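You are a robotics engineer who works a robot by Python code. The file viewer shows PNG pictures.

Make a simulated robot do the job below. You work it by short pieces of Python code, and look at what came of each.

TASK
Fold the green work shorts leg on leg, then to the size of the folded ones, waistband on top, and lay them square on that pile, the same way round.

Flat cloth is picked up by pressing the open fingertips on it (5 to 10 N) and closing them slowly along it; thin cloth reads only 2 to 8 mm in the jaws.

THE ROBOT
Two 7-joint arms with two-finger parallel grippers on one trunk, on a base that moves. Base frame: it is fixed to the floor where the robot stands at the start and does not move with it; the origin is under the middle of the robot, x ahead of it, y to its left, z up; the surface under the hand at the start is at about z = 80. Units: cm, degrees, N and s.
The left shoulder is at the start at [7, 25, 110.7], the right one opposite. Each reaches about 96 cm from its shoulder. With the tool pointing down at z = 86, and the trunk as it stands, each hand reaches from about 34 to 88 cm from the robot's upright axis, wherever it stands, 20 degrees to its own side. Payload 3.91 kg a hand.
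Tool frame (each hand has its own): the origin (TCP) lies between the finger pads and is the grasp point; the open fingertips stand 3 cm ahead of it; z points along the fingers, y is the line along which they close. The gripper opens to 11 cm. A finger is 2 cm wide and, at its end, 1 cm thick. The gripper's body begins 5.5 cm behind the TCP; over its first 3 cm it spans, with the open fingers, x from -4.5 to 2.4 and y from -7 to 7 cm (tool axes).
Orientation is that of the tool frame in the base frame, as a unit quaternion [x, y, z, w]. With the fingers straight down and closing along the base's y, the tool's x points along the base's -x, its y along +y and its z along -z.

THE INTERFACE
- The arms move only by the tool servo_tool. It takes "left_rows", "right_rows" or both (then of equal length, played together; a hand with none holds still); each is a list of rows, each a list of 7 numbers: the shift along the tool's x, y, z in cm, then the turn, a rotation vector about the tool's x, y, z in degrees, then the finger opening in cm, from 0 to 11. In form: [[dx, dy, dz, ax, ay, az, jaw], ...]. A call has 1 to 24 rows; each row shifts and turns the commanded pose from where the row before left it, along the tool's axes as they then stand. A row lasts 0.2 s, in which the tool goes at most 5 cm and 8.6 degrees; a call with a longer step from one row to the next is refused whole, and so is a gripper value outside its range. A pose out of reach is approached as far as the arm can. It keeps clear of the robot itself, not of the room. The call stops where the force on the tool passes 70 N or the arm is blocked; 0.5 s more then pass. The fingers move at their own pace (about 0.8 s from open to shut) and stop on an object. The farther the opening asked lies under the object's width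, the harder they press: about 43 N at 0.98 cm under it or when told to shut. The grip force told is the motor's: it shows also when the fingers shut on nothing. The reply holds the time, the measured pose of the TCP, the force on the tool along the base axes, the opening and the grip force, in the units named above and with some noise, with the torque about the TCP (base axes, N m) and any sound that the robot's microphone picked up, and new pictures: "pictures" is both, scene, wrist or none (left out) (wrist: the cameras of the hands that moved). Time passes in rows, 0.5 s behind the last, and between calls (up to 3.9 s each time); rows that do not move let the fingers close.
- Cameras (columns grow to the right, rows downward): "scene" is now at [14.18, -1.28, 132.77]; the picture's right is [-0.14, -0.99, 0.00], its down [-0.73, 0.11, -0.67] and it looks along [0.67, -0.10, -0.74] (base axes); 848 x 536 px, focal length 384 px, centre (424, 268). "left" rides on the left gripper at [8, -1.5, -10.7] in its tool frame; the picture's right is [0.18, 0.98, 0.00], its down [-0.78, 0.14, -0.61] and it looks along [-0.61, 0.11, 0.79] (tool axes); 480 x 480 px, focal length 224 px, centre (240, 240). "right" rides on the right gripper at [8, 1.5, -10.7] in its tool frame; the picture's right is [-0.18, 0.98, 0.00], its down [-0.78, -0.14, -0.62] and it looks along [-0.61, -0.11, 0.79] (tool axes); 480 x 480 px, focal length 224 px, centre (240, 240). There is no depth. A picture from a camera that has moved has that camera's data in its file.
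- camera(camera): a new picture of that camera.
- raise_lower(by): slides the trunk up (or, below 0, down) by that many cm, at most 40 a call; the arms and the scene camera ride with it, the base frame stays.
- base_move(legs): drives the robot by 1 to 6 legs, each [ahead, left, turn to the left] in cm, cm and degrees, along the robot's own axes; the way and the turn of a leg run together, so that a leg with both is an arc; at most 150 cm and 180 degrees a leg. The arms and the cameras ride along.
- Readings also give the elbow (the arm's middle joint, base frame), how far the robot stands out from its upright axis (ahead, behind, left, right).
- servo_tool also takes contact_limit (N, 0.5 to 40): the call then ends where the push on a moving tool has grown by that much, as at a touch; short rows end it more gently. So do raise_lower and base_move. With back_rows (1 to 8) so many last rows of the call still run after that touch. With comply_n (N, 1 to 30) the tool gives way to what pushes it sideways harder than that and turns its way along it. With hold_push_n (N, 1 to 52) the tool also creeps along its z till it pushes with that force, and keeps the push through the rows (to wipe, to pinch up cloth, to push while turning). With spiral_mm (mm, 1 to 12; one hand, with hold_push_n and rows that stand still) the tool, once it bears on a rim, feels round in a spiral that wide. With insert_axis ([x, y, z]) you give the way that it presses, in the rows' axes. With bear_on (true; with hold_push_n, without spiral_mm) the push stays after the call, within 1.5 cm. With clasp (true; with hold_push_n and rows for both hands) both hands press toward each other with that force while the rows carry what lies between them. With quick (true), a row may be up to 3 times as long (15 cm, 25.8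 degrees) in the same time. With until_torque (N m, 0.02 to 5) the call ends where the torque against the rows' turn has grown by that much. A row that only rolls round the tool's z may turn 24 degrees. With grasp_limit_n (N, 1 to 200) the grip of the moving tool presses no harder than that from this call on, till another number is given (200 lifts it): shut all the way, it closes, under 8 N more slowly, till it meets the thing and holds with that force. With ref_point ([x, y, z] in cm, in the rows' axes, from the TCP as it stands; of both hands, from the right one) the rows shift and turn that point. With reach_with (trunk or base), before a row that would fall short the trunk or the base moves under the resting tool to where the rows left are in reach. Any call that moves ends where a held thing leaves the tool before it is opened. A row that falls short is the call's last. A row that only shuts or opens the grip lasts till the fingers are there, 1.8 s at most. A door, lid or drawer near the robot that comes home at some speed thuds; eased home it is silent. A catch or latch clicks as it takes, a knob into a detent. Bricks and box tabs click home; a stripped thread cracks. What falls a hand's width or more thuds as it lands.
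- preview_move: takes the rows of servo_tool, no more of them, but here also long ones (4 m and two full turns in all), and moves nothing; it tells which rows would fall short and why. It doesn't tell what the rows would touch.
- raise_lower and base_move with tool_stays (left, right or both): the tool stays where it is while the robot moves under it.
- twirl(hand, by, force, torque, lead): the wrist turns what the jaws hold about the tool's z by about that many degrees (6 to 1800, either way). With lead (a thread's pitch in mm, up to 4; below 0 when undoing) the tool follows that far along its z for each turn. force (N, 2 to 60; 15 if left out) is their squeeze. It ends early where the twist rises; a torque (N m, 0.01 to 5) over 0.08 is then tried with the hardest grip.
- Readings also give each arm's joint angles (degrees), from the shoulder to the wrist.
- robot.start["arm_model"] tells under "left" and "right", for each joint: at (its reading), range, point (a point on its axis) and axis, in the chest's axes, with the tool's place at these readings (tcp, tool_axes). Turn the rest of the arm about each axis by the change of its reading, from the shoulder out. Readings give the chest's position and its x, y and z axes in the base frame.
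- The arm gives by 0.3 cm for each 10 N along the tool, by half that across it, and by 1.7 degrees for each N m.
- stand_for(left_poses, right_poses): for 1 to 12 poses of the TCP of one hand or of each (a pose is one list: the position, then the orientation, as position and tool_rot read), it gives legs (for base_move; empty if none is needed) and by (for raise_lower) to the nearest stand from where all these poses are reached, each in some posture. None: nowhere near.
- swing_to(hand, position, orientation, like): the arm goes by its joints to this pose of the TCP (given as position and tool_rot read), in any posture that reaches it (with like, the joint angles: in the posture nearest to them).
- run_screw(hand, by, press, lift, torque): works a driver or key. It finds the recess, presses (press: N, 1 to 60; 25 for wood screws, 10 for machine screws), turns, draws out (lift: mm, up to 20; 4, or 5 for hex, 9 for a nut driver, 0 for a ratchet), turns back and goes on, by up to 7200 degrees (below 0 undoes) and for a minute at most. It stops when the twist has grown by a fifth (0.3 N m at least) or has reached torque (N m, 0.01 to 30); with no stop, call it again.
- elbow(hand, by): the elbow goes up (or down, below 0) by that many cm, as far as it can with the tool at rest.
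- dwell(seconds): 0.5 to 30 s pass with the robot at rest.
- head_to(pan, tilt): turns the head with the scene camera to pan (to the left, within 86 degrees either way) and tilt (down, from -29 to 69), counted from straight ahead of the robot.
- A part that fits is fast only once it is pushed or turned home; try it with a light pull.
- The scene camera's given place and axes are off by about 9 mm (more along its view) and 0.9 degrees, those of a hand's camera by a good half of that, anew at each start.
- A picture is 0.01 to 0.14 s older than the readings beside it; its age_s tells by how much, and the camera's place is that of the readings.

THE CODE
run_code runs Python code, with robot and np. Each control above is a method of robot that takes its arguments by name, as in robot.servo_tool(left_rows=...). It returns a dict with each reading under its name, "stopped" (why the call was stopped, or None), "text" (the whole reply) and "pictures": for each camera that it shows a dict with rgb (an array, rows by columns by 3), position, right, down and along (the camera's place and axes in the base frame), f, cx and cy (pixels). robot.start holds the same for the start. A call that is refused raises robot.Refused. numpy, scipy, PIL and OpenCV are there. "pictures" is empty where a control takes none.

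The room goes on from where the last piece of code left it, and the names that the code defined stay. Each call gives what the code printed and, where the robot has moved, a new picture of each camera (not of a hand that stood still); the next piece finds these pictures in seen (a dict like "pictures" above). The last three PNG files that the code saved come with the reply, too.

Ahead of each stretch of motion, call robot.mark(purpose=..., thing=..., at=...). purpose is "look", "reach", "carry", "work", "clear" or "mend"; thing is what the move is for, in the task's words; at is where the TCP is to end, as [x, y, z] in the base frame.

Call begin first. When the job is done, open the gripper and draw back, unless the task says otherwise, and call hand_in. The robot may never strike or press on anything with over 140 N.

Request:
begin()

```text
The code runs in /workdir/runs/start0.
time_s: 0.0
left_position: [54.1, 22.46, 105.92]
left_tool_rot: [-0.004, 1.0, 0.002, -0.002]
left_force: [0.0, 0.0, 0.0]
left_ft_torque: [0.0, 0.0, 0.0]
left_width: 11.0
left_gripper_force: 0.1
left_joint angles: [110.6, 47.7, -94.4, 107.2, 106.4, -96.4, 60.3]
left_elbow: [33.7, 53.19, 120.61]
right_position: [44.87, -22.57, 108.14]
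right_tool_rot: [0.003, 1.0, -0.002, -0.001]
right_force: [0.0, 0.0, 0.0]
right_ft_torque: [0.0, 0.0, 0.0]
right_width: 11.0
right_gripper_force: 0.1
right_joint angles: [115.7, 53.7, -92.1, 121.8, -67.3, 97.8, -110.4]
right_elbow: [29.79, -56.08, 121.61]
trunk travel left (down, up): [-54.2, 39.8]
robot x, y, heading: [-0.06, -0.07, -0.1]
stands out: [59.0, 29.0, 60.0, 63.0]
chest position: [0.41, -0.02, 110.68]
chest axes: [[1.0, 0.0, -0.0036], [0.0, 1.0, 0.0001], [0.0036, -0.0001, 1.0]]
head pan, tilt: [-8.3, 47.4]
at 0 s; pictures: scene, right, left
```

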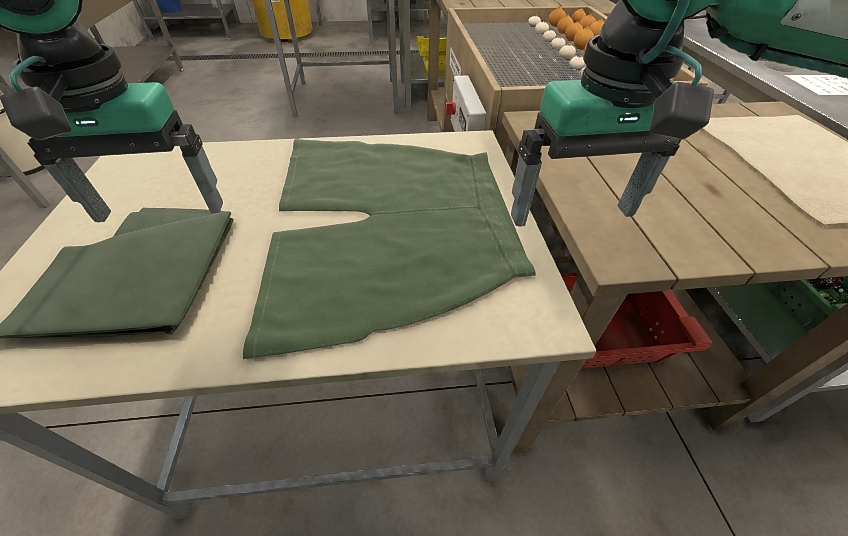

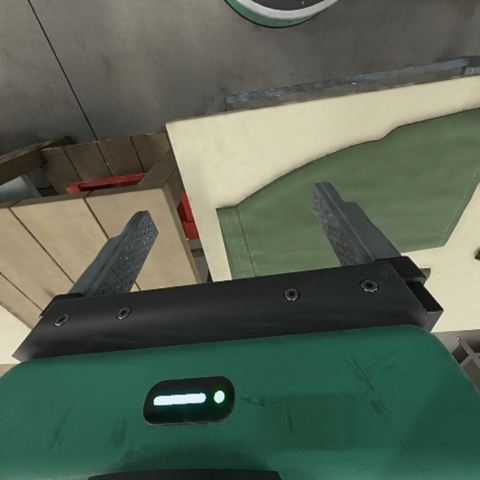

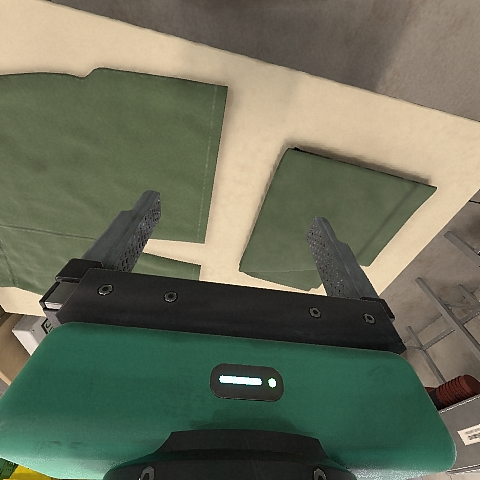

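```python
import numpy as np, cv2
from PIL import Image
S=robot.start
print(S.keys())
for k,p in S['pictures'].items():
    print(k,{a:(b if a!='rgb' else b.shape) for a,b in p.items()})
print(S['arm_model'])
P0=S['pictures']
def ray(p,u,v):
    d=np.array(p['along'])+np.array(p['right'])*(u-p['cx'])/p['f']+np.array(p['down'])*(v-p['cy'])/p['f']
    return np.array(p['position'],float),d
def onz(p,u,v,z=80):
    o,d=ray(p,u,v); return o+d*(z-o[2])/d[2]
def proj(p,X):
    X=np.array(X,float)-np.array(p['position']); zz=X@np.array(p['along'])
    return np.array([p['cx']+p['f']*(X@np.array(p['right']))/zz, p['cy']+p['f']*(X@np.array(p['down']))/zz]).T
def ortho(p,z=80,xr=(25,105),yr=(-40,70),s=10,grid=True):
    xs=np.arange(xr[1],xr[0],-1/s); ys=np.arange(yr[1],yr[0],-1/s)
    Y,X=np.meshgrid(ys,xs)
    W=np.stack([X.ravel(),Y.ravel(),np.full(X.size,z)],1)
    uv=proj(p,W).astype(np.float32)
    im=cv2.remap(np.ascontiguousarray(p['rgb']),uv[:,0].reshape(X.shape),uv[:,1].reshape(X.shape),cv2.INTER_CUBIC)
    if grid:
        im=im.copy()
        for x in range(int(np.ceil(xr[0]/10)*10),int(xr[1])+1,10):
            r=int((xr[1]-x)*s); 
            ov=im.copy(); cv2.line(ov,(0,r),(im.shape[1],r),(0,0,255),1); im=cv2.addWeighted(ov,.35,im,.65,0); cv2.putText(im,str(x),(2,r-2),0,.45,(255,0,0),1)
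        for y in range(int(np.ceil(yr[0]/10)*10),int(yr[1])+1,10):
            c=int((yr[1]-y)*s); ov=im.copy(); cv2.line(ov,(c,0),(c,im.shape[0]),(0,0,255),1); im=cv2.addWeighted(ov,.35,im,.65,0); cv2.putText(im,str(y),(c+2,12),0,.45,(255,0,0),1)
    return im
Image.fromarray(ortho(P0['scene'])).save('o1.png')
Image.fromarray(P0['scene']['rgb'][100:420,0:620]).resize((1550,800),Image.LANCZOS).save('s1.png')
Image.fromarray(ortho(P0['left'])).save('o2.png')
```

```text
dict_keys(['stopped', 'text', 'time_s', 'left_position', 'left_tool_rot', 'left_force', 'left_ft_torque', 'left_width', 'left_gripper_force', 'left_joint angles', 'left_elbow', 'right_position', 'right_tool_rot', 'right_force', 'right_ft_torque', 'right_width', 'right_gripper_force', 'right_joint angles', 'right_elbow', 'trunk travel left (down, up)', 'robot x, y, heading', 'stands out', 'chest position', 'chest axes', 'head pan, tilt', 'pictures', 'arm_model'])
scene {'position': array([ 14.18,  -1.28, 132.77]), 'right': array([-1.442e-01, -9.895e-01,  4.000e-04]), 'down': array([-0.7304,  0.1062, -0.6748]), 'along': array([ 0.6677, -0.0977, -0.738 ]), 'f': 383.6, 'cx': 424.0, 'cy': 268.0, 'age_s': 0.03, 'rgb': (536, 848, 3)}
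right {'position': array([ 36.83, -20.92, 118.82]), 'right': array([ 0.183 ,  0.9831, -0.0043]), 'down': array([ 0.7754, -0.1417,  0.6153]), 'along': array([ 0.6044, -0.116 , -0.7882]), 'f': 224.0, 'cx': 240.0, 'cy': 240.0, 'age_s': 0.017, 'rgb': (480, 480, 3)}
left {'position': array([ 46.09,  20.84, 116.59]), 'right': array([-0.1856,  0.9826,  0.004 ]), 'down': array([0.777 , 0.1443, 0.6127]), 'along': array([ 0.6015,  0.1168, -0.7903]), 'f': 224.0, 'cx': 240.0, 'cy': 240.0, 'age_s': 0.032, 'rgb': (480, 480, 3)}
{'left': {'at': [110.58, 47.65, -94.42, 107.19, 106.36, -96.45, 60.34], 'range': [[-66.0, 170.0], [-23.0, 147.0], [-147.0, 147.0], [2.0, 144.0], [-164.0, 164.0], [-115.0, 115.0], [-172.0, 172.0]], 'point': [[6.6, 17.45, 0.06], [6.6, 25.01, 0.06], [14.16, 33.88, 2.92], [33.23, 53.23, 9.99], [40.75, 44.06, 11.87], [53.29, 22.42, 14.64], [53.31, 22.44, 9.14]], 'axis': [[0.0, -1.0, 0.0001], [-0.3548, 0.0001, 0.9349], [-0.6298, -0.7391, -0.239], [0.3005, 0.0519, -0.9524], [-0.4982, 0.86, -0.1103], [-0.865, -0.5017, -0.0045], [-0.0029, -0.0039, 1.0]], 'slides': [False, False, False, False, False, False, False], 'tcp': [53.34, 22.5, -4.36], 'tool_axes': [[-1.0, -0.008, -0.003], [-0.008, 1.0, 0.0039], [0.0029, 0.0039, -1.0]]}, 'right': {'at': [115.73, 53.69, -92.11, 121.78, -67.34, 97.81, -110.41], 'range': [[-66.0, 170.0], [-23.0, 147.0], [-147.0, 147.0], [2.0, 144.0], [-164.0, 164.0], [-115.0, 115.0], [-172.0, 172.0]], 'point': [[6.6, -17.43, 0.06], [6.6, -24.99, 0.06], [12.99, -34.66, 3.17], [29.39, -56.04, 11.06], [35.2, -45.81, 13.43], [43.98, -22.48, 16.82], [44.02, -22.49, 11.32]], 'axis': [[0.0, -1.0, 0.0001], [0.4373, -0.0001, -0.8993], [0.5325, -0.8058, 0.259], [-0.4103, 0.0219, 0.9117], [0.349, 0.9274, 0.1348], [-0.9356, 0.353, -0.0069], [0.006, -0.0035, -1.0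]], 'slides': [False, False, False, False, False, False, False], 'tcp': [44.1, -22.54, -2.18], 'tool_axes': [[-1.0, 0.0046, -0.006], [0.0047, 1.0, -0.0034], [0.006, -0.0035, -1.0]]}}
at 0 s; pictures: o1.png, s1.png, o2.png
```

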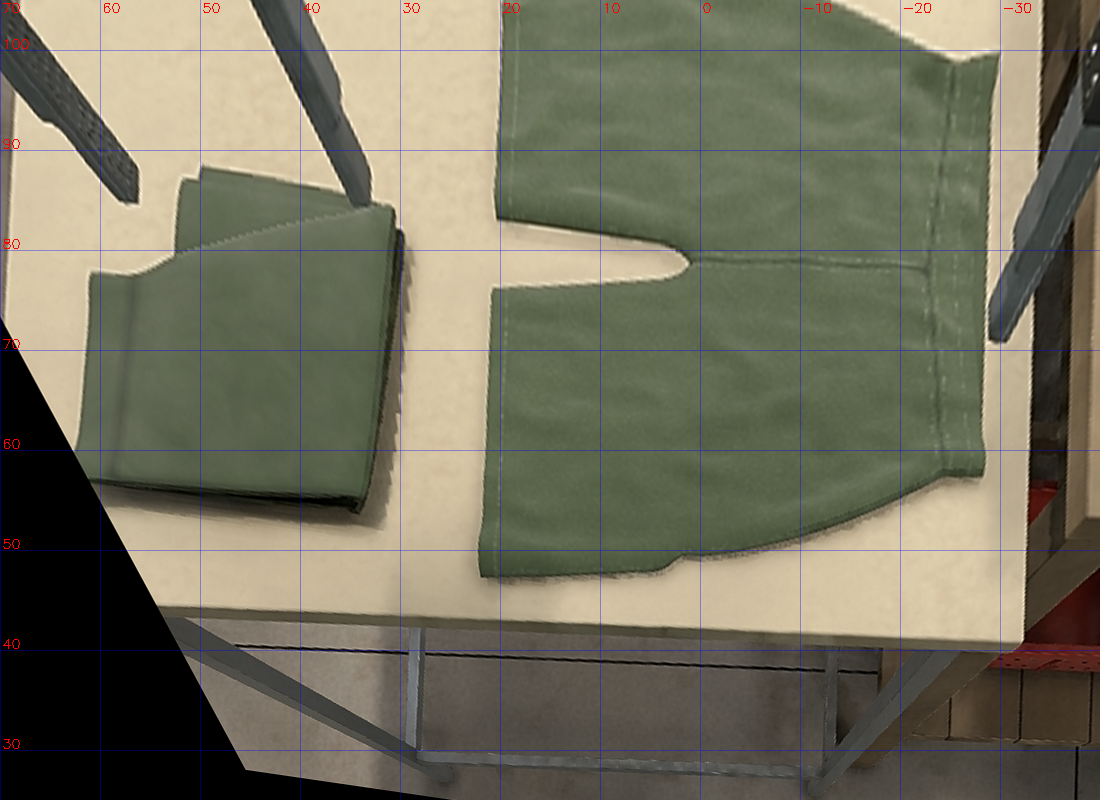

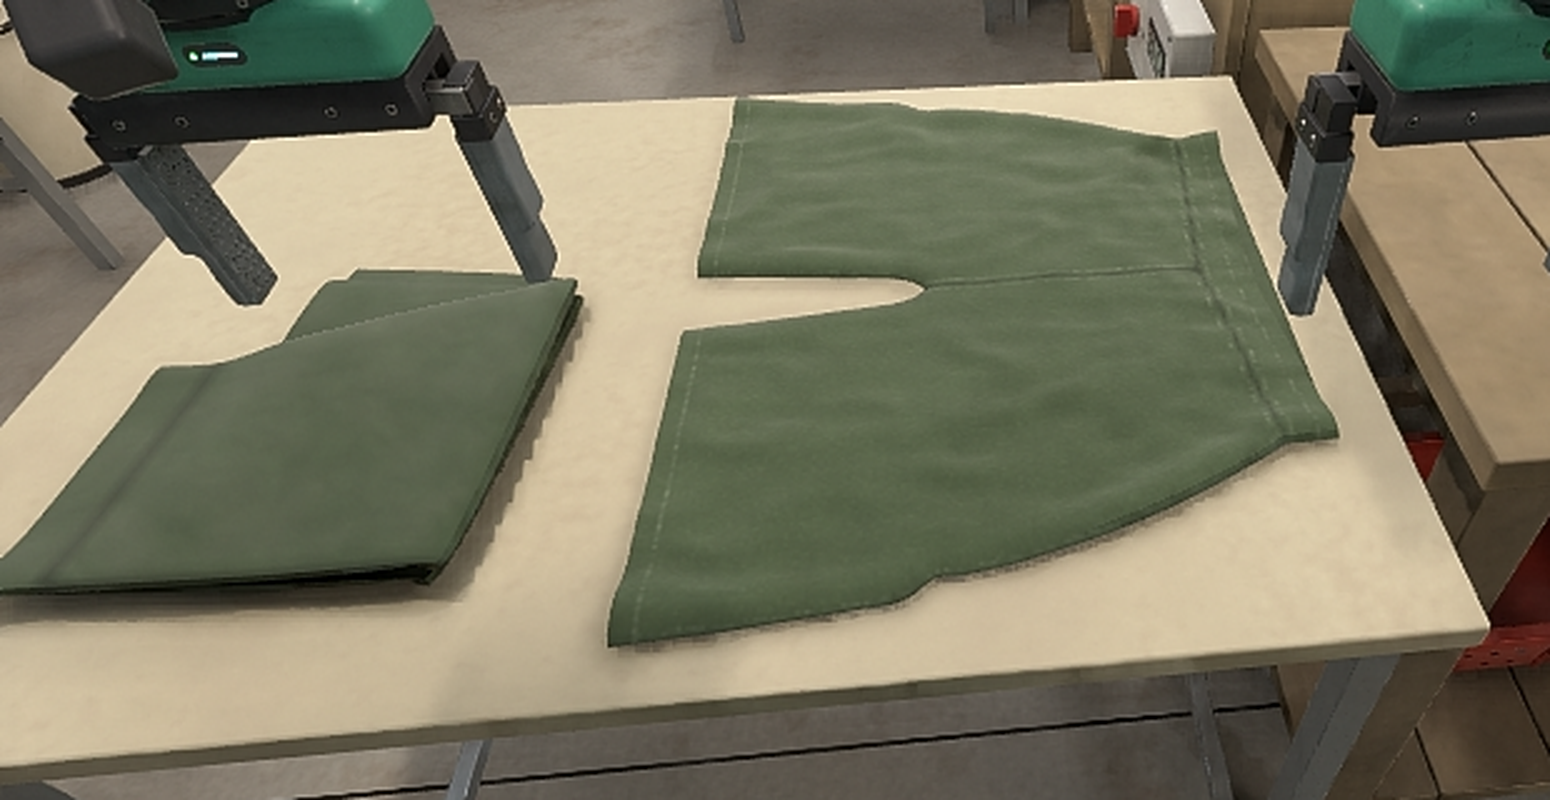

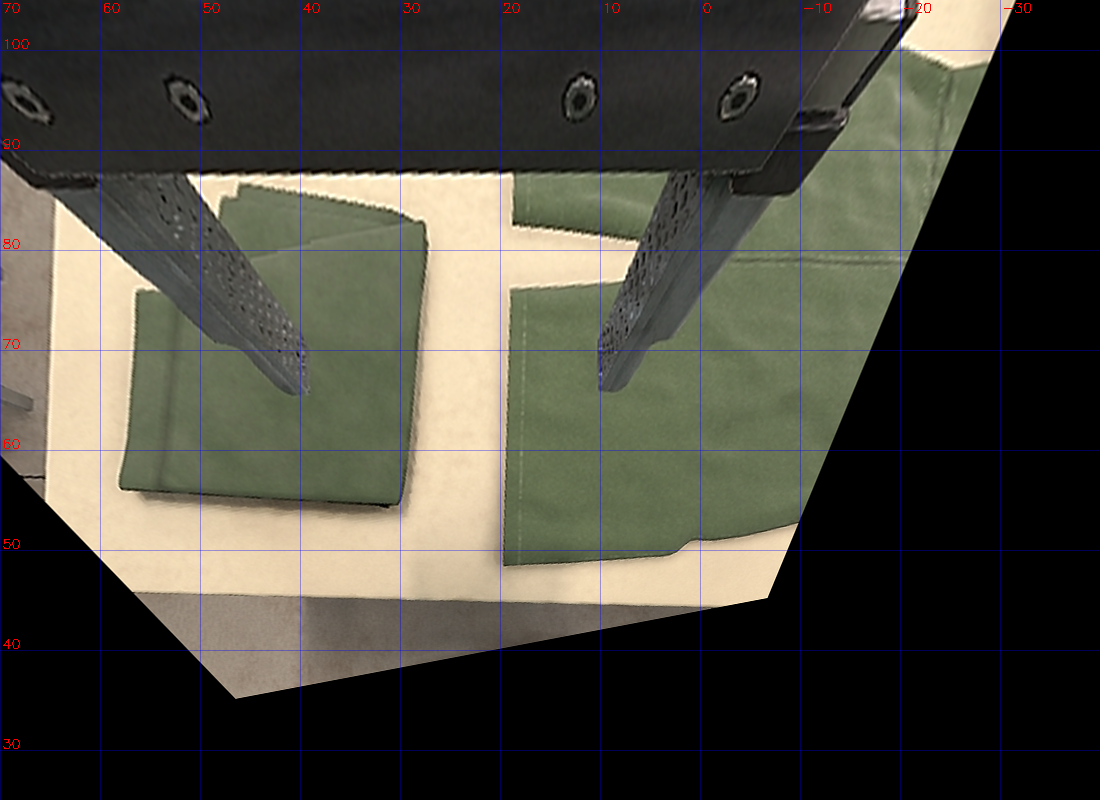

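```python
def crop(p,box,k,name,ticks=20):
    x0,y0,x1,y1=box
    im=np.array(Image.fromarray(p['rgb'][y0:y1,x0:x1]).resize(((x1-x0)*k,(y1-y0)*k),Image.BICUBIC))
    for u in range((x0//ticks+1)*ticks,x1,ticks):
        c=int((u-x0+.5)*k); cv2.line(im,(c,0),(c,8),(255,0,0),1); cv2.putText(im,str(u),(c-10,20),0,.4,(255,0,0),1)
    for v in range((y0//ticks+1)*ticks,y1,ticks):
        c=int((v-y0+.5)*k); cv2.line(im,(0,c),(8,c),(255,0,0),1); cv2.putText(im,str(v),(10,c+4),0,.4,(255,0,0),1)
    Image.fromarray(im).save(name)
crop(P0['scene'],(0,190,300,370),5,'a.png')
crop(P0['left'],(180,60,480,320),4,'b.png')
crop(P0['right'],(140,50,480,300),4,'c.png')
```

```text
at 0 s; pictures: a.png, b.png, c.png
```

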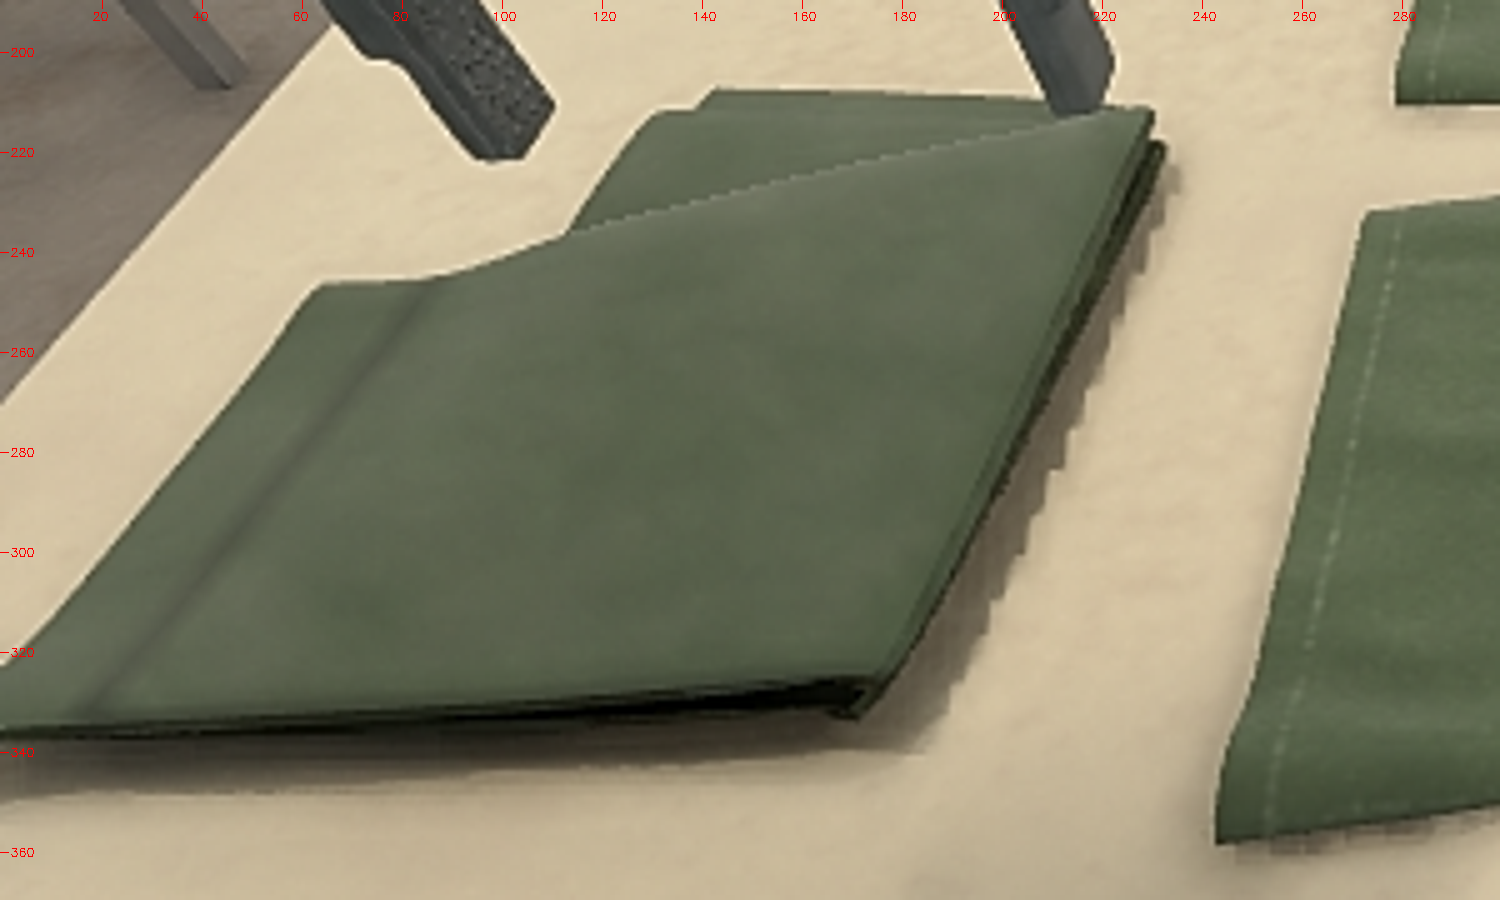

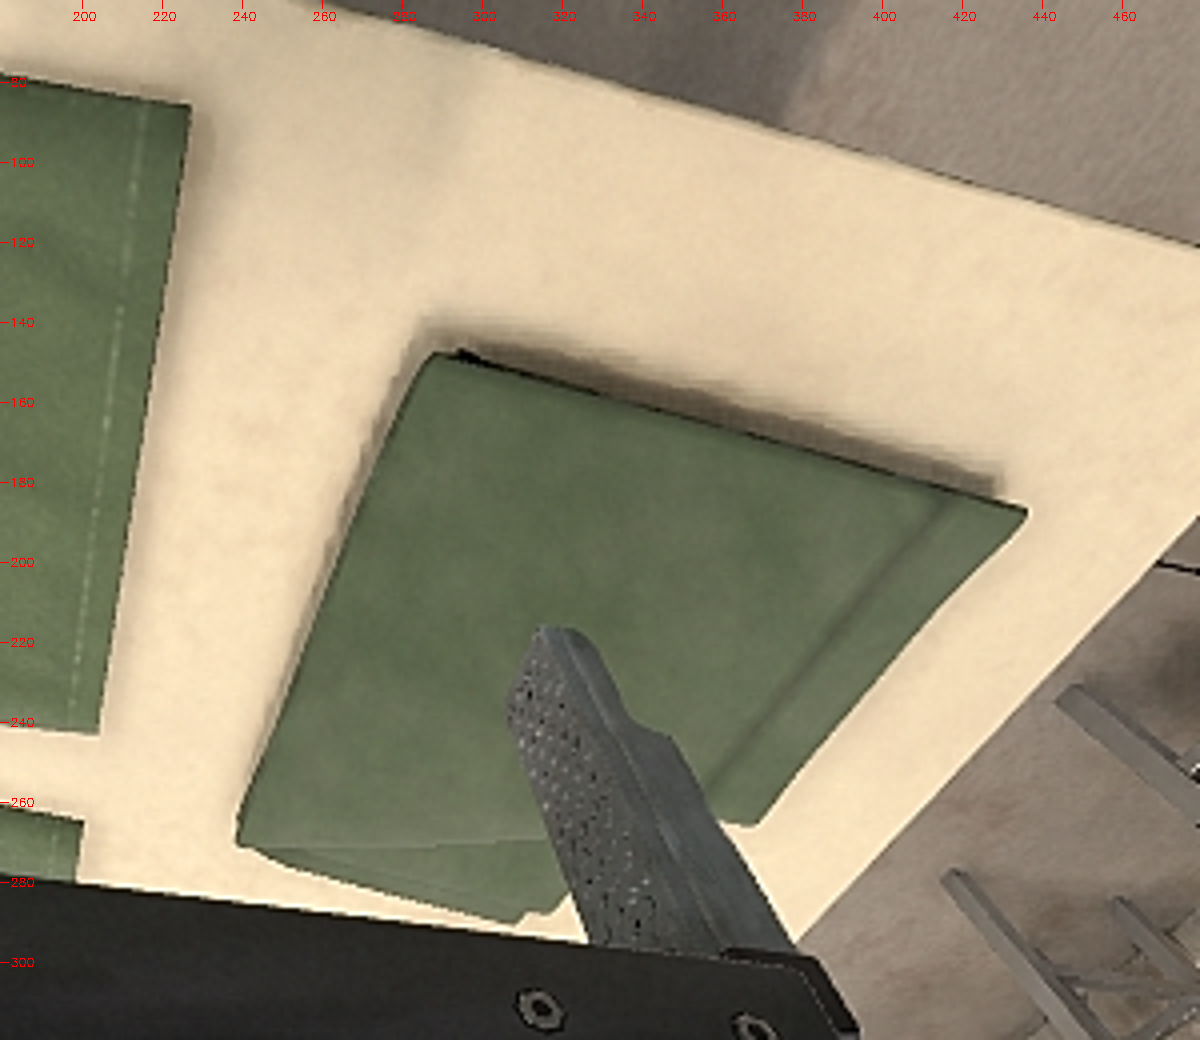

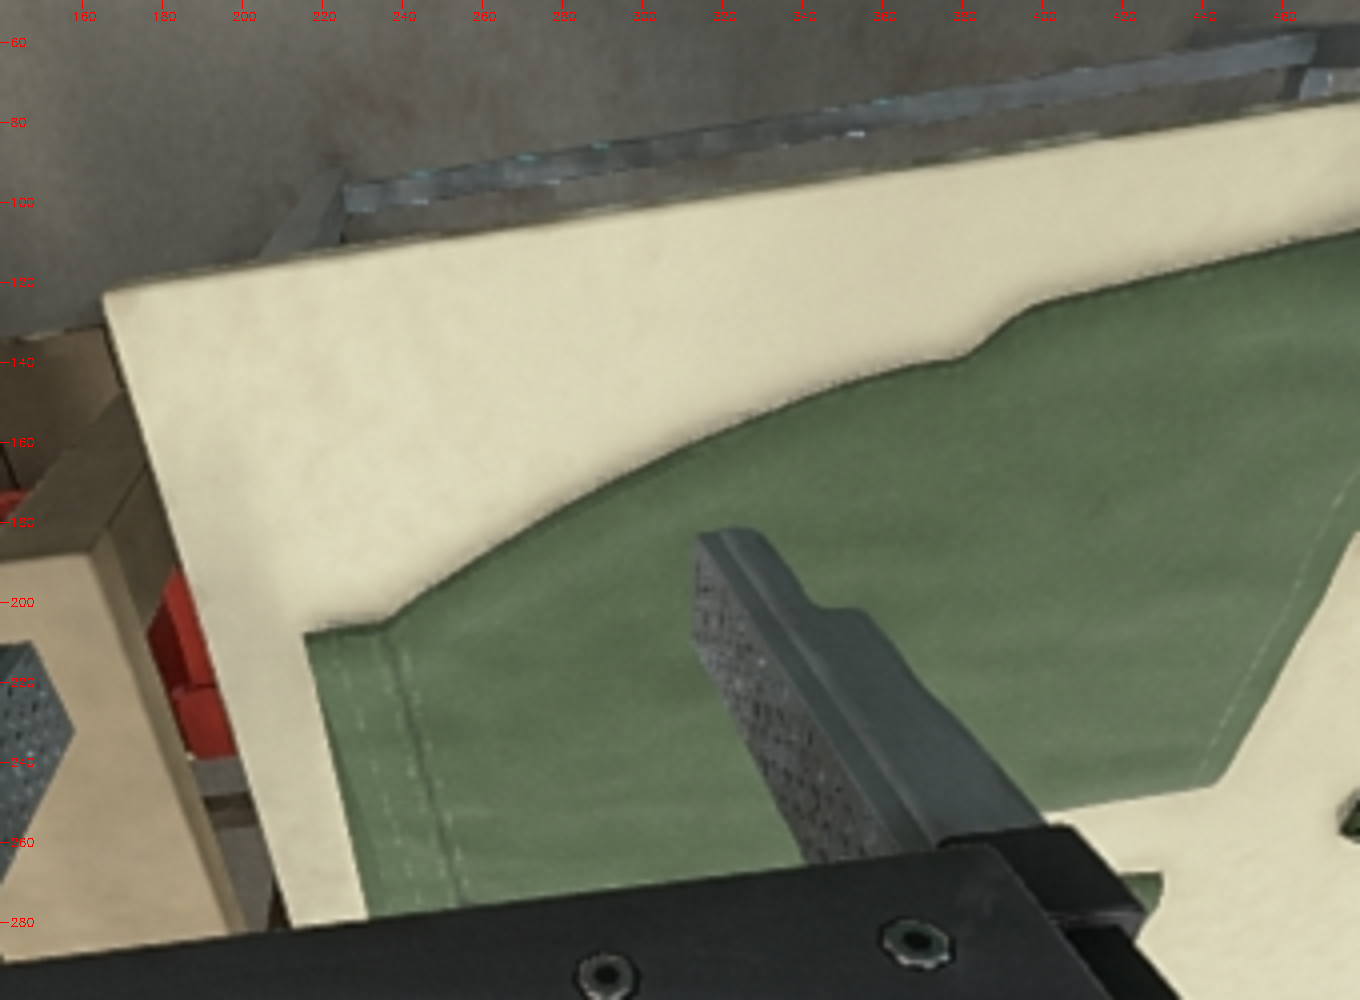

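```python
from scipy.optimize import least_squares
from scipy.spatial.transform import Rotation as Rot
crop(P0['scene'],(230,120,620,380),4,'a.png')
crop(P0['left'],(0,40,240,320),4,'b.png')
obs={
'A':dict(scene=(242.5,358),left=(227,86)),
'B':dict(scene=(272.3,232),left=(204,243),right=(443.5,245.5)),
'C':dict(scene=(278.5,210),left=(200,265),right=(429.5,268)),
'D':dict(scene=(535,274.5),right=(215.5,208)),
'T':dict(scene=(595.5,352),right=(165.5,123)),
'N2':dict(scene=(361,340),right=(398,125.5),left=(97,68)),
'pw':dict(scene=(63.5,246.5),left=(368,266)),
'pf':dict(scene=(230,212),left=(238.5,271)),
'pn':dict(scene=(176,325),left=(288,147.5)),
'ph1':dict(scene=(142.5,207),left=(308,290.5)),
'ph2':dict(scene=(130.5,212),left=(317,288)),
}
def tri(rs):
    A=np.zeros((3,3));b=np.zeros(3)
    for o,d in rs:
        d=d/np.linalg.norm(d);M=np.eye(3)-np.outer(d,d);A+=M;b+=M@o
    X=np.linalg.solve(A,b)
    return X,[np.linalg.norm(np.cross(X-o,d/np.linalg.norm(d))) for o,d in rs]
for k,o in obs.items():
    X,e=tri([ray(P0[c],u+.5,v+.5) for c,(u,v) in o.items()]); print(k,X.round(1),np.round(e,2))
```

```text
A [47.7 20.7 80.8] [1.21 1.21]
B [77.4 19.8 78.8] [1.4  0.78 0.74]
C [85.  19.4 78.4] [1.44 0.84 0.85]
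D [ 60.6 -30.7  75.5] [0.31 0.31]
T [ 42.5 -34.9  75.7] [0.33 0.33]
N2 [49.3  3.1 78.7] [1.   0.3  0.89]
pw [72.9 54.5 83.8] [1.39 1.39]
pf [76.3 26.7 86.2] [0.42 0.42]
pn [53.1 30.4 83.4] [1.2 1.2]
ph1 [74.8 39.5 90.2] [0.71 0.71]
ph2 [74.4 41.5 89.6] [0.87 0.87]
at 0 s; pictures: a.png, b.png
```

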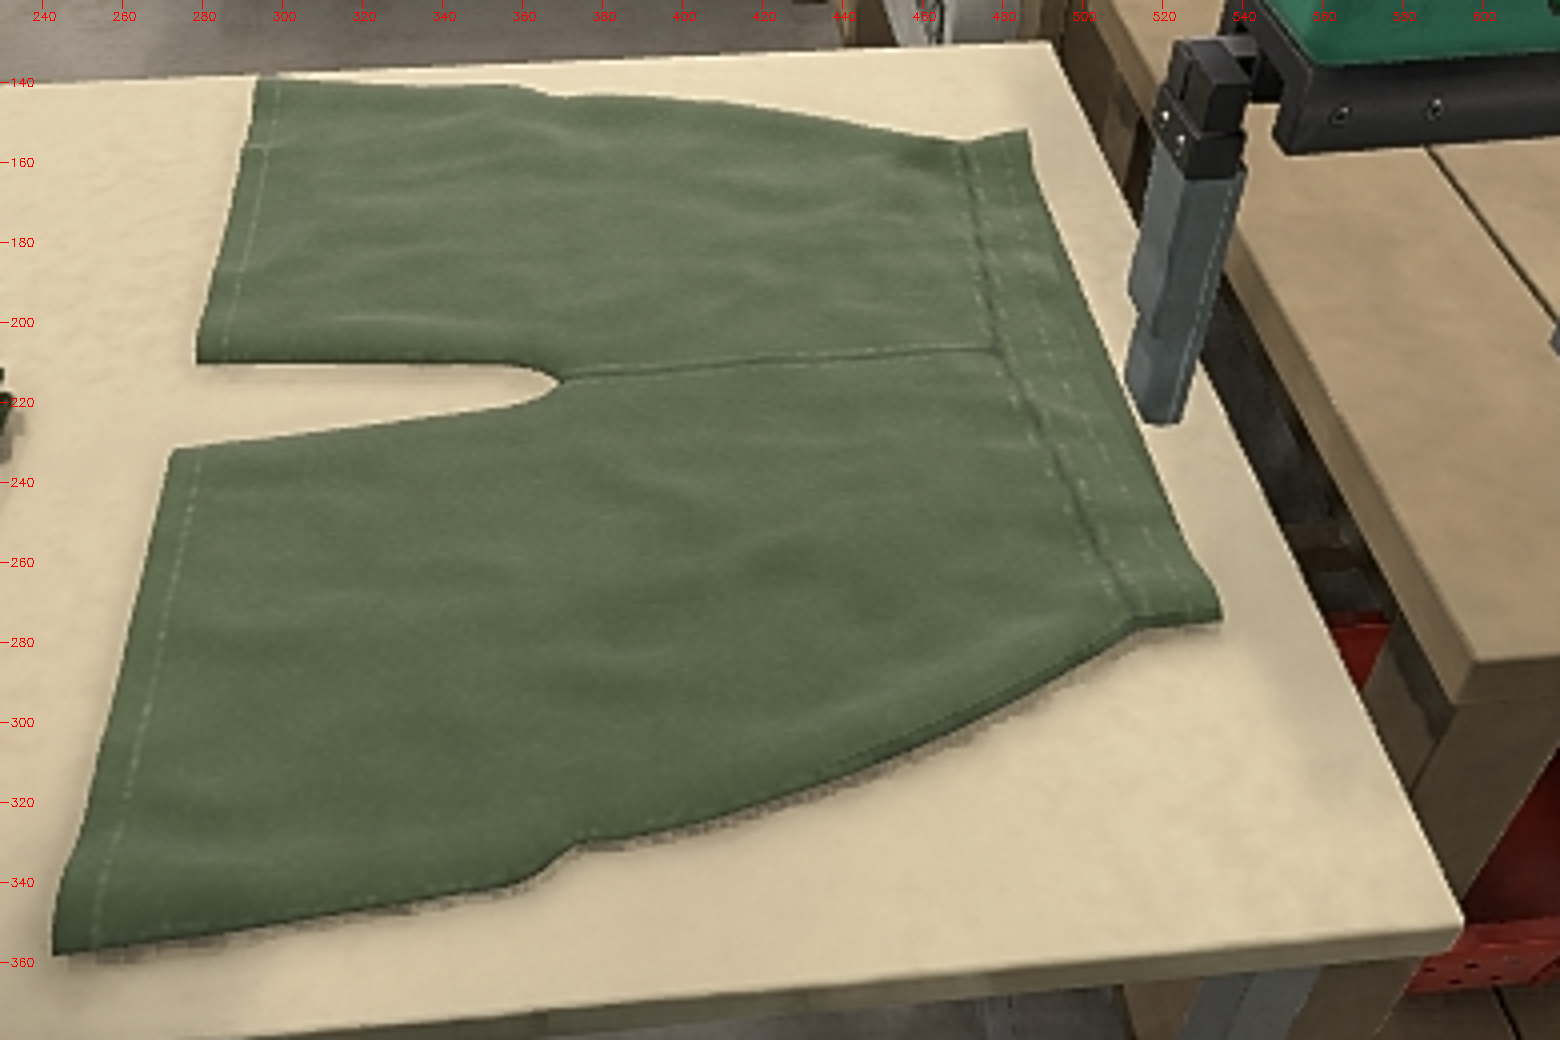

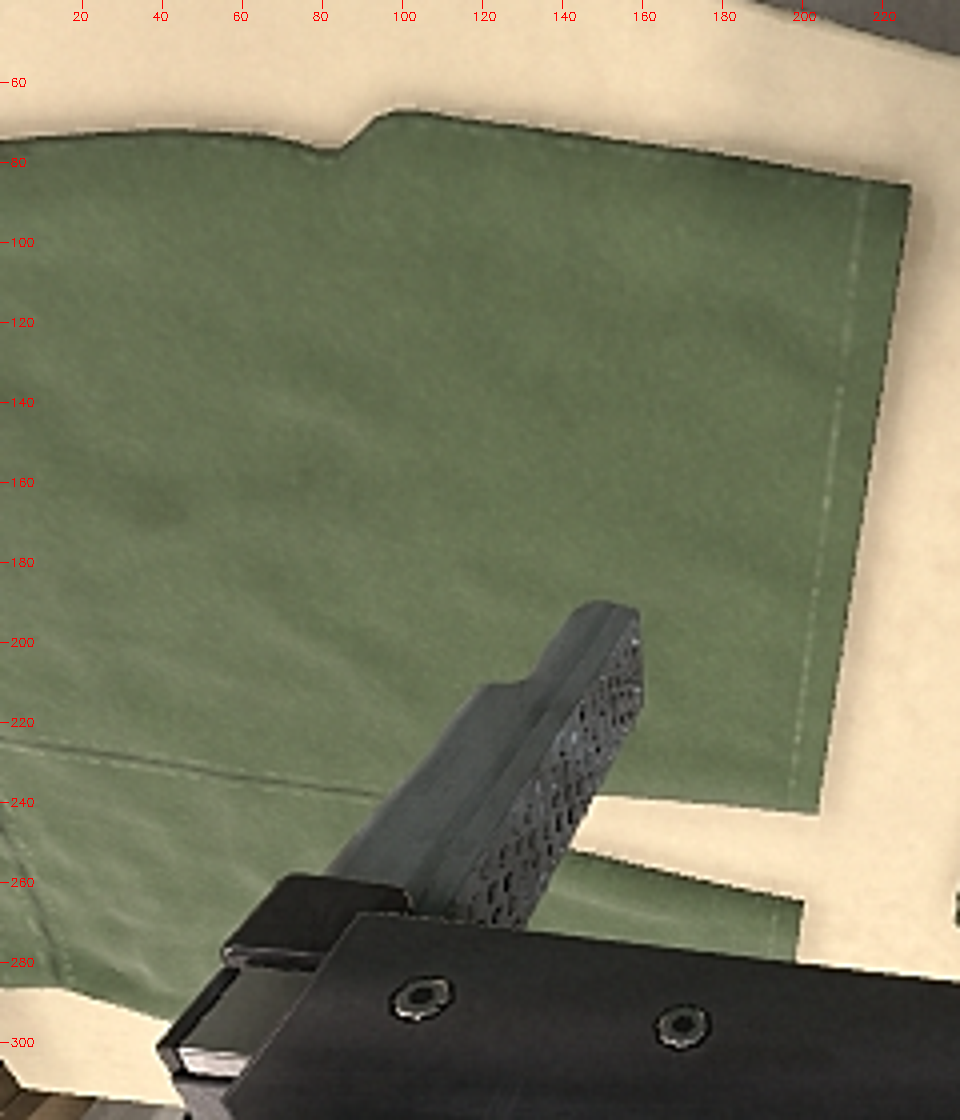

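```python
def pose(r,h): return np.array(r[h+'_position'],float),Rot.from_quat(r[h+'_tool_rot'])
def tipcorners(r,h):
    p,R=pose(r,h); w=r[h+'_width']/2
    return [p+R.apply([sx,sy*(w+t),3]) for sy in(-1,1) for sx,t in((1,0),(1,1),(-1,1),(-1,0))]
im=P0['scene']['rgb']
out=[]
for h,box in (('left',(70,170,250,240)),('right',(490,170,670,240))):
    k=8;x0,y0,x1,y1=box
    c=np.array(Image.fromarray(im[y0:y1,x0:x1]).resize(((x1-x0)*k,(y1-y0)*k),Image.BICUBIC))
    for X in tipcorners(S,h):
        u,v=proj(P0['scene'],X); print(h,X.round(1),round(u,1),round(v,1)); cv2.circle(c,(int((u-x0)*k),int((v-y0)*k)),3,(255,0,0),-1)
    out.append(c)
Image.fromarray(np.vstack(out)).save('a.png')
out=[]
for h in('left','right'):
    box=(100,160,380,260);k=5;x0,y0,x1,y1=box
    c=np.array(Image.fromarray(P0[h]['rgb'][y0:y1,x0:x1]).resize(((x1-x0)*k,(y1-y0)*k),Image.BICUBIC))
    for X in tipcorners(S,h):
        u,v=proj(P0[h],X); print(h,X.round(1),round(u,1),round(v,1)); cv2.circle(c,(int((u-x0)*k),int((v-y0)*k)),3,(255,0,0),-1)
    out.append(c)
Image.fromarray(np.vstack(out)).save('b.png')
```

```text
left [ 53.1  17.  102.9] 227.7 215.3
left [ 53.1  16.  102.9] 236.3 214.5
left [ 55.1  16.  102.9] 239.1 204.3
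left [ 55.1  17.  102.9] 230.7 205.1
left [ 53.   28.  102.9] 130.1 224.2
left [ 53.  29. 103.] 121.0 225.0
left [ 55.   29.  102.9] 127.2 214.2
left [ 55.   28.  102.9] 136.1 213.4
right [ 43.8 -28.1 105.2] 623.3 215.3
right [ 43.8 -29.1 105.2] 631.7 214.5
right [ 45.8 -29.1 105.2] 623.0 203.5
right [ 45.8 -28.1 105.2] 614.8 204.2
right [ 43.9 -17.1 105.1] 528.0 224.6
right [ 43.9 -16.1 105.1] 519.2 225.5
right [ 45.9 -16.1 105.1] 513.7 213.8
right [ 45.9 -17.1 105.1] 522.3 213.0
left [ 53.1  17.  102.9] 160.7 186.7
left [ 53.1  16.  102.9] 144.9 184.1
left [ 55.1  16.  102.9] 147.1 210.6
left [ 55.1  17.  102.9] 161.7 212.8
left [ 53.   28.  102.9] 320.2 212.7
left [ 53.  29. 103.] 333.5 214.8
left [ 55.   29.  102.9] 322.2 236.9
left [ 55.   28.  102.9] 309.8 235.0
right [ 43.8 -28.1 105.2] 159.4 212.3
right [ 43.8 -29.1 105.2] 146.1 214.4
right [ 45.8 -29.1 105.2] 157.4 236.5
right [ 45.8 -28.1 105.2] 169.8 234.6
right [ 43.9 -17.1 105.1] 318.6 186.5
right [ 43.9 -16.1 105.1] 334.4 183.9
right [ 45.9 -16.1 105.1] 332.1 210.3
right [ 45.9 -17.1 105.1] 317.6 212.5
at 0 s; pictures: a.png, b.png
```

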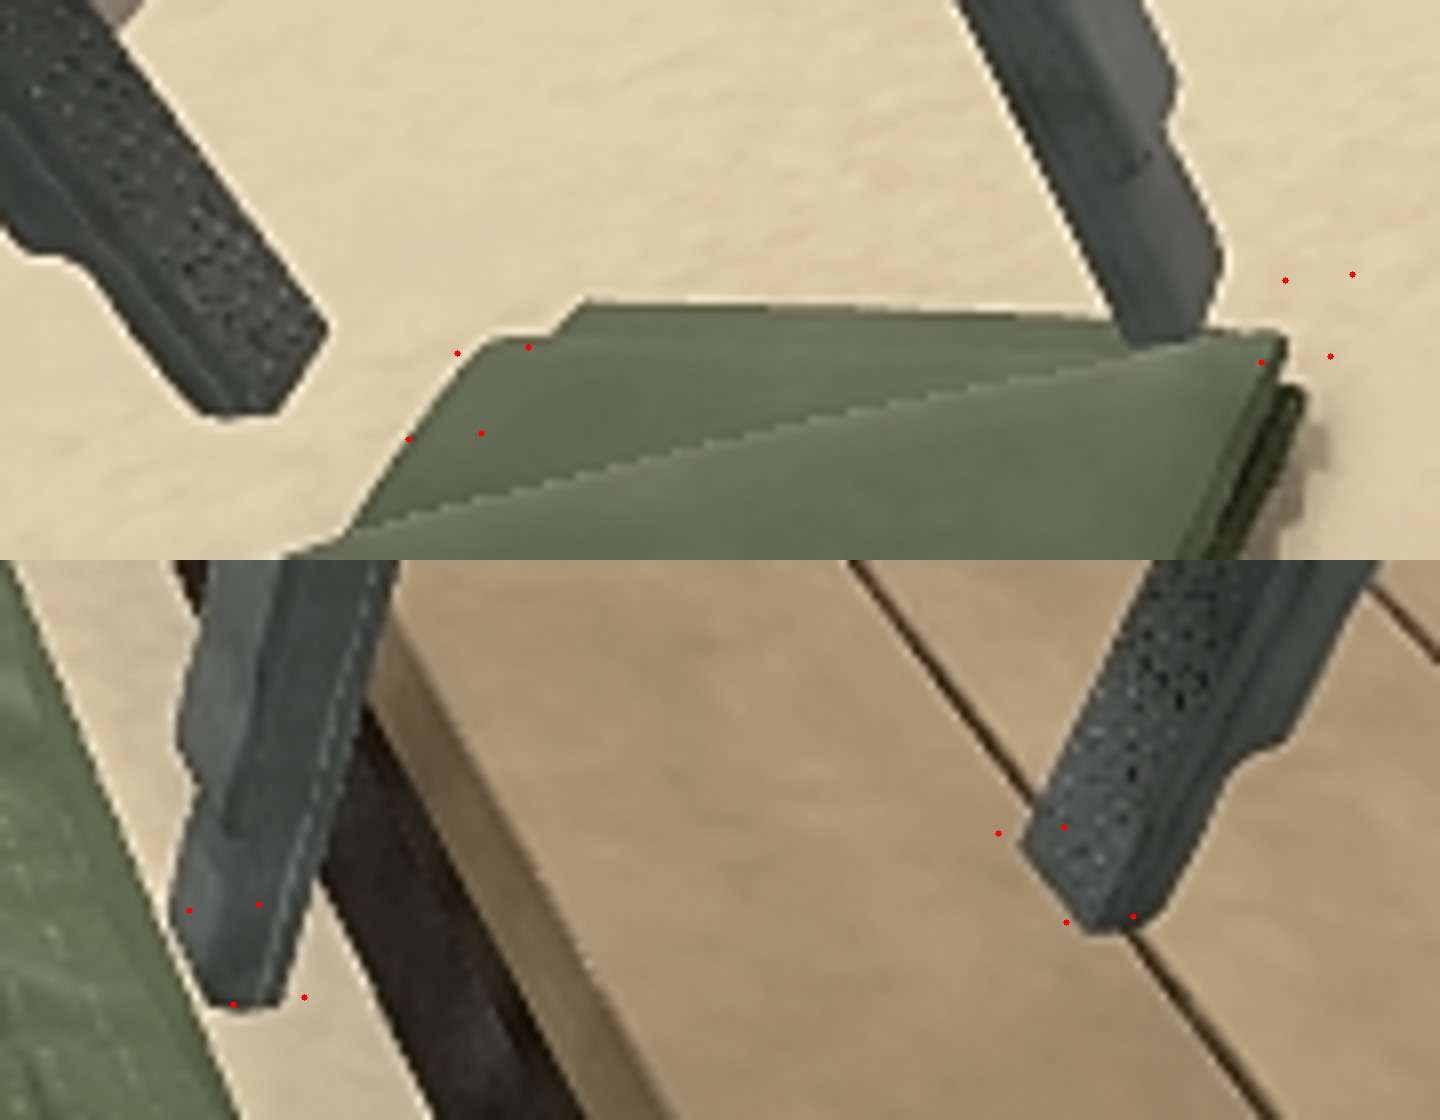

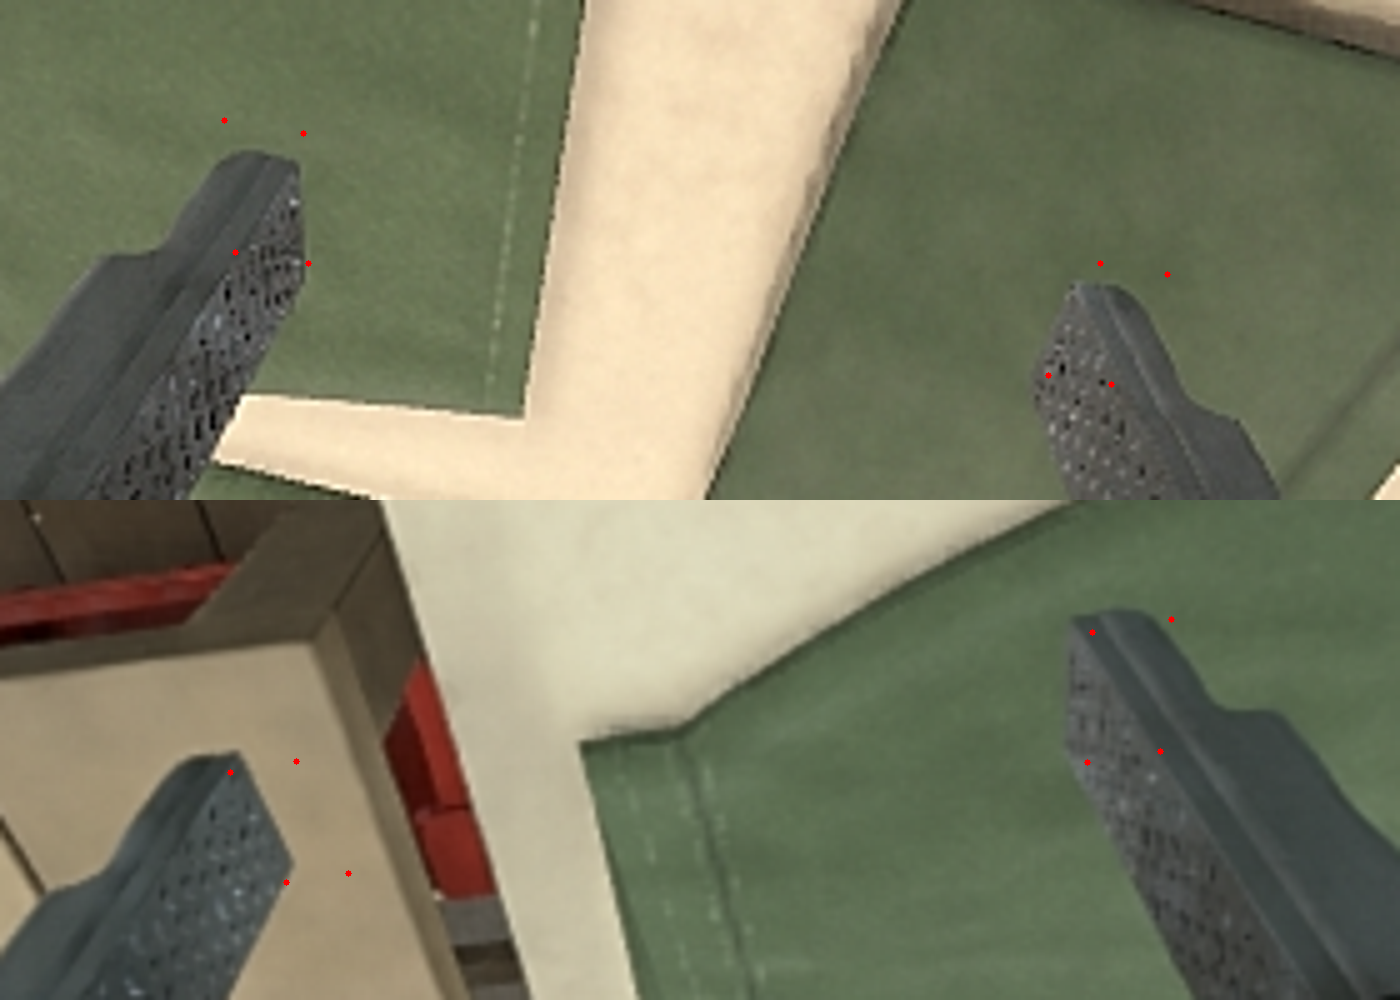

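```python
def adj(p,q):
    # q: shift in camera axes (cm), rotation in camera axes (deg)
    M=np.stack([p['right'],p['down'],p['along']],1); M=Rot.from_matrix(M).as_matrix()
    M2=M@Rot.from_rotvec(np.radians(q[3:6])).as_matrix()
    r=dict(p); r['position']=np.array(p['position'])+M@q[:3]; r['right'],r['down'],r['along']=M2.T
    return r
# fingertip inner corners: (hand, sy, sx) sx=+1 near robot
tips=[('scene','left',1,1,(70+277/8,170+413/8)),('scene','left',1,-1,(70+329/8,170+328/8)),
('scene','left',-1,1,(70+1128/8,170+346/8)),
('scene','right',1,1,(490+280/8,170+(1006-560)/8)),('scene','right',-1,1,(490+1088/8,170+(932-560)/8)),('scene','right',-1,-1,(490+1019/8,170+(845-560)/8)),
('left','left',-1,1,(100+299/5,160+160/5)),('left','left',-1,-1,(100+307/5,160+275/5)),('left','left',1,1,(100+1074/5,160+282/5)),('left','left',1,-1,(100+1032/5,160+390/5)),
('right','right',-1,1,(100+240/5,160+251/5)),('right','right',-1,-1,(100+294/5,160+362/5)),('right','right',1,1,(100+1072/5,160+117/5)),('right','right',1,-1,(100+1066/5,160+250/5))]
obs['N1']=dict(scene=(374,330.5),left=(83,77),right=(380,139))
obs['D2']=dict(scene=(514,275),right=(236,205.5))
obs['W2']=dict(scene=(470,155),left=(14,287))
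names=list(obs); cams=['scene','left','right']
def unpack(x): return {c:x[6*i:6*i+6] for i,c in enumerate(cams)},{'left':x[18:21],'right':x[21:24]},x[24],x[25:].reshape(-1,3)
def res(x):
    q,dh,z0,X=unpack(x); r=[]
    C={c:adj(P0[c],q[c]) for c in cams}
    for h in('left','right'): C[h]['position']=C[h]['position']+dh[h]
    for n,Xi in zip(names,X):
        for c,uv in obs[n].items(): r+=list((proj(C[c],Xi)-np.array(uv)-.5)/0.8)
        if n[0]!='p': r.append((Xi[2]-z0-(0 if n=='T' else .4))/.25)
    for c,h,sy,sx,uv in tips:
        p,R=pose(S,h); r+=list((proj(C[c],p+dh[h]+R.apply([sx*.95,sy*5.5,3]))-uv)/1.2)
    r+=list(q['scene']/[.7,.7,1.5,.6,.6,.6])+list(q['left']/[.35,.35,.6,.4,.4,.4])+list(q['right']/[.35,.35,.6,.4,.4,.4])
    r+=list(dh['left']/.25)+list(dh['right']/.25)+[(z0-80)/1.]
    return np.array(r)
x0=np.r_[np.zeros(24),80,np.concatenate([onz(P0['scene'],*obs[n]['scene'],81) for n in names])]
f=least_squares(res,x0); q,dh,z0,X=unpack(f.x)
print(f.cost,{k:v.round(2) for k,v in q.items()},dh,z0)
for n,Xi in zip(names,X): print(n,Xi.round(1))
print(res(f.x).round(1))
Q=q
Image.fromarray(ortho(adj(P0['scene'],Q['scene']),z=z0+.4,xr=(35,120))).save('o1.png')
Image.fromarray(ortho(adj(P0['left'],Q['left']),z=z0+.4,xr=(35,120))).save('o2.png')
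```

```text
19.0083891957699 {'scene': array([ 0.47, -0.21,  2.48,  0.18,  0.41, -0.34]), 'left': array([ 0.24, -0.2 , -0.42, -0.05, -0.22,  0.33]), 'right': array([ 0.42,  0.12,  0.7 ,  0.18,  0.42, -0.4 ])} {'left': array([-0.03272635, -0.09849228,  0.10169019]), 'right': array([-0.02400177,  0.16741958, -0.01089701])} 79.0717125992422
A [48.1 19.9 79.7]
B [76.5 19.  79.4]
C [83.6 18.5 79.2]
D [ 58.4 -29.1  79.5]
T [ 42.3 -33.3  78.9]
N2 [49.1  2.6 79.5]
pw [74.6 54.9 81.9]
pf [81.7 27.4 81.2]
pn [53.8 29.9 82.1]
ph1 [85.7 45.4 81.1]
ph2 [84.4 47.3 81.1]
N1 [50.6  0.4 79.3]
D2 [ 58.6 -25.1  79.6]
W2 [ 98.8 -26.5  79.7]
[ 0.8  0.5  0.7  0.3  1.1  0.5 -0.2  0.1  0.2  0.4 -0.3 -0.3  0.7 -0.2
 -0.4  0.9  1.  -0.8 -1.  -0.  -0.2 -0.  -0.1 -0.1  0.2 -1.   0.2 -0.8
 -0.8 -1.2 -0.5 -0.9  1.   0.2 -1.2  0.  -0.2  0.  -0.2 -0.   0.1 -0.2
  0.2 -0.2 -0.3  0.2 -0.4  0.1 -0.3  0.4 -0.5  0.3 -0.2  0.2 -0.3  0.2
 -0.2 -0.2 -0.3  0.2  0.1 -0.4 -0.5 -0.6  0.6 -0.7  0.5  0.5  0.7  0.3
  0.6  0.1  0.8  0.3  0.1  0.5 -0.1 -1.  -0.2  0.5  0.2  0.   0.3  0.1
  0.1  0.2  0.2 -0.2  0.8  0.4 -0.3 -0.2 -1.1  0.2 -0.3  0.2 -0.  -0.
  0.6  0.2  0.2  0.7 -0.3  1.7  0.3  0.7 -0.6  0.7 -0.6 -0.7 -0.1 -0.5
  0.8  1.2  0.3  1.2  0.5  1.  -1.  -0.1 -0.4  0.4 -0.1  0.7 -0.  -0.9]
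at 0 s; pictures: o1.png, o2.png
```

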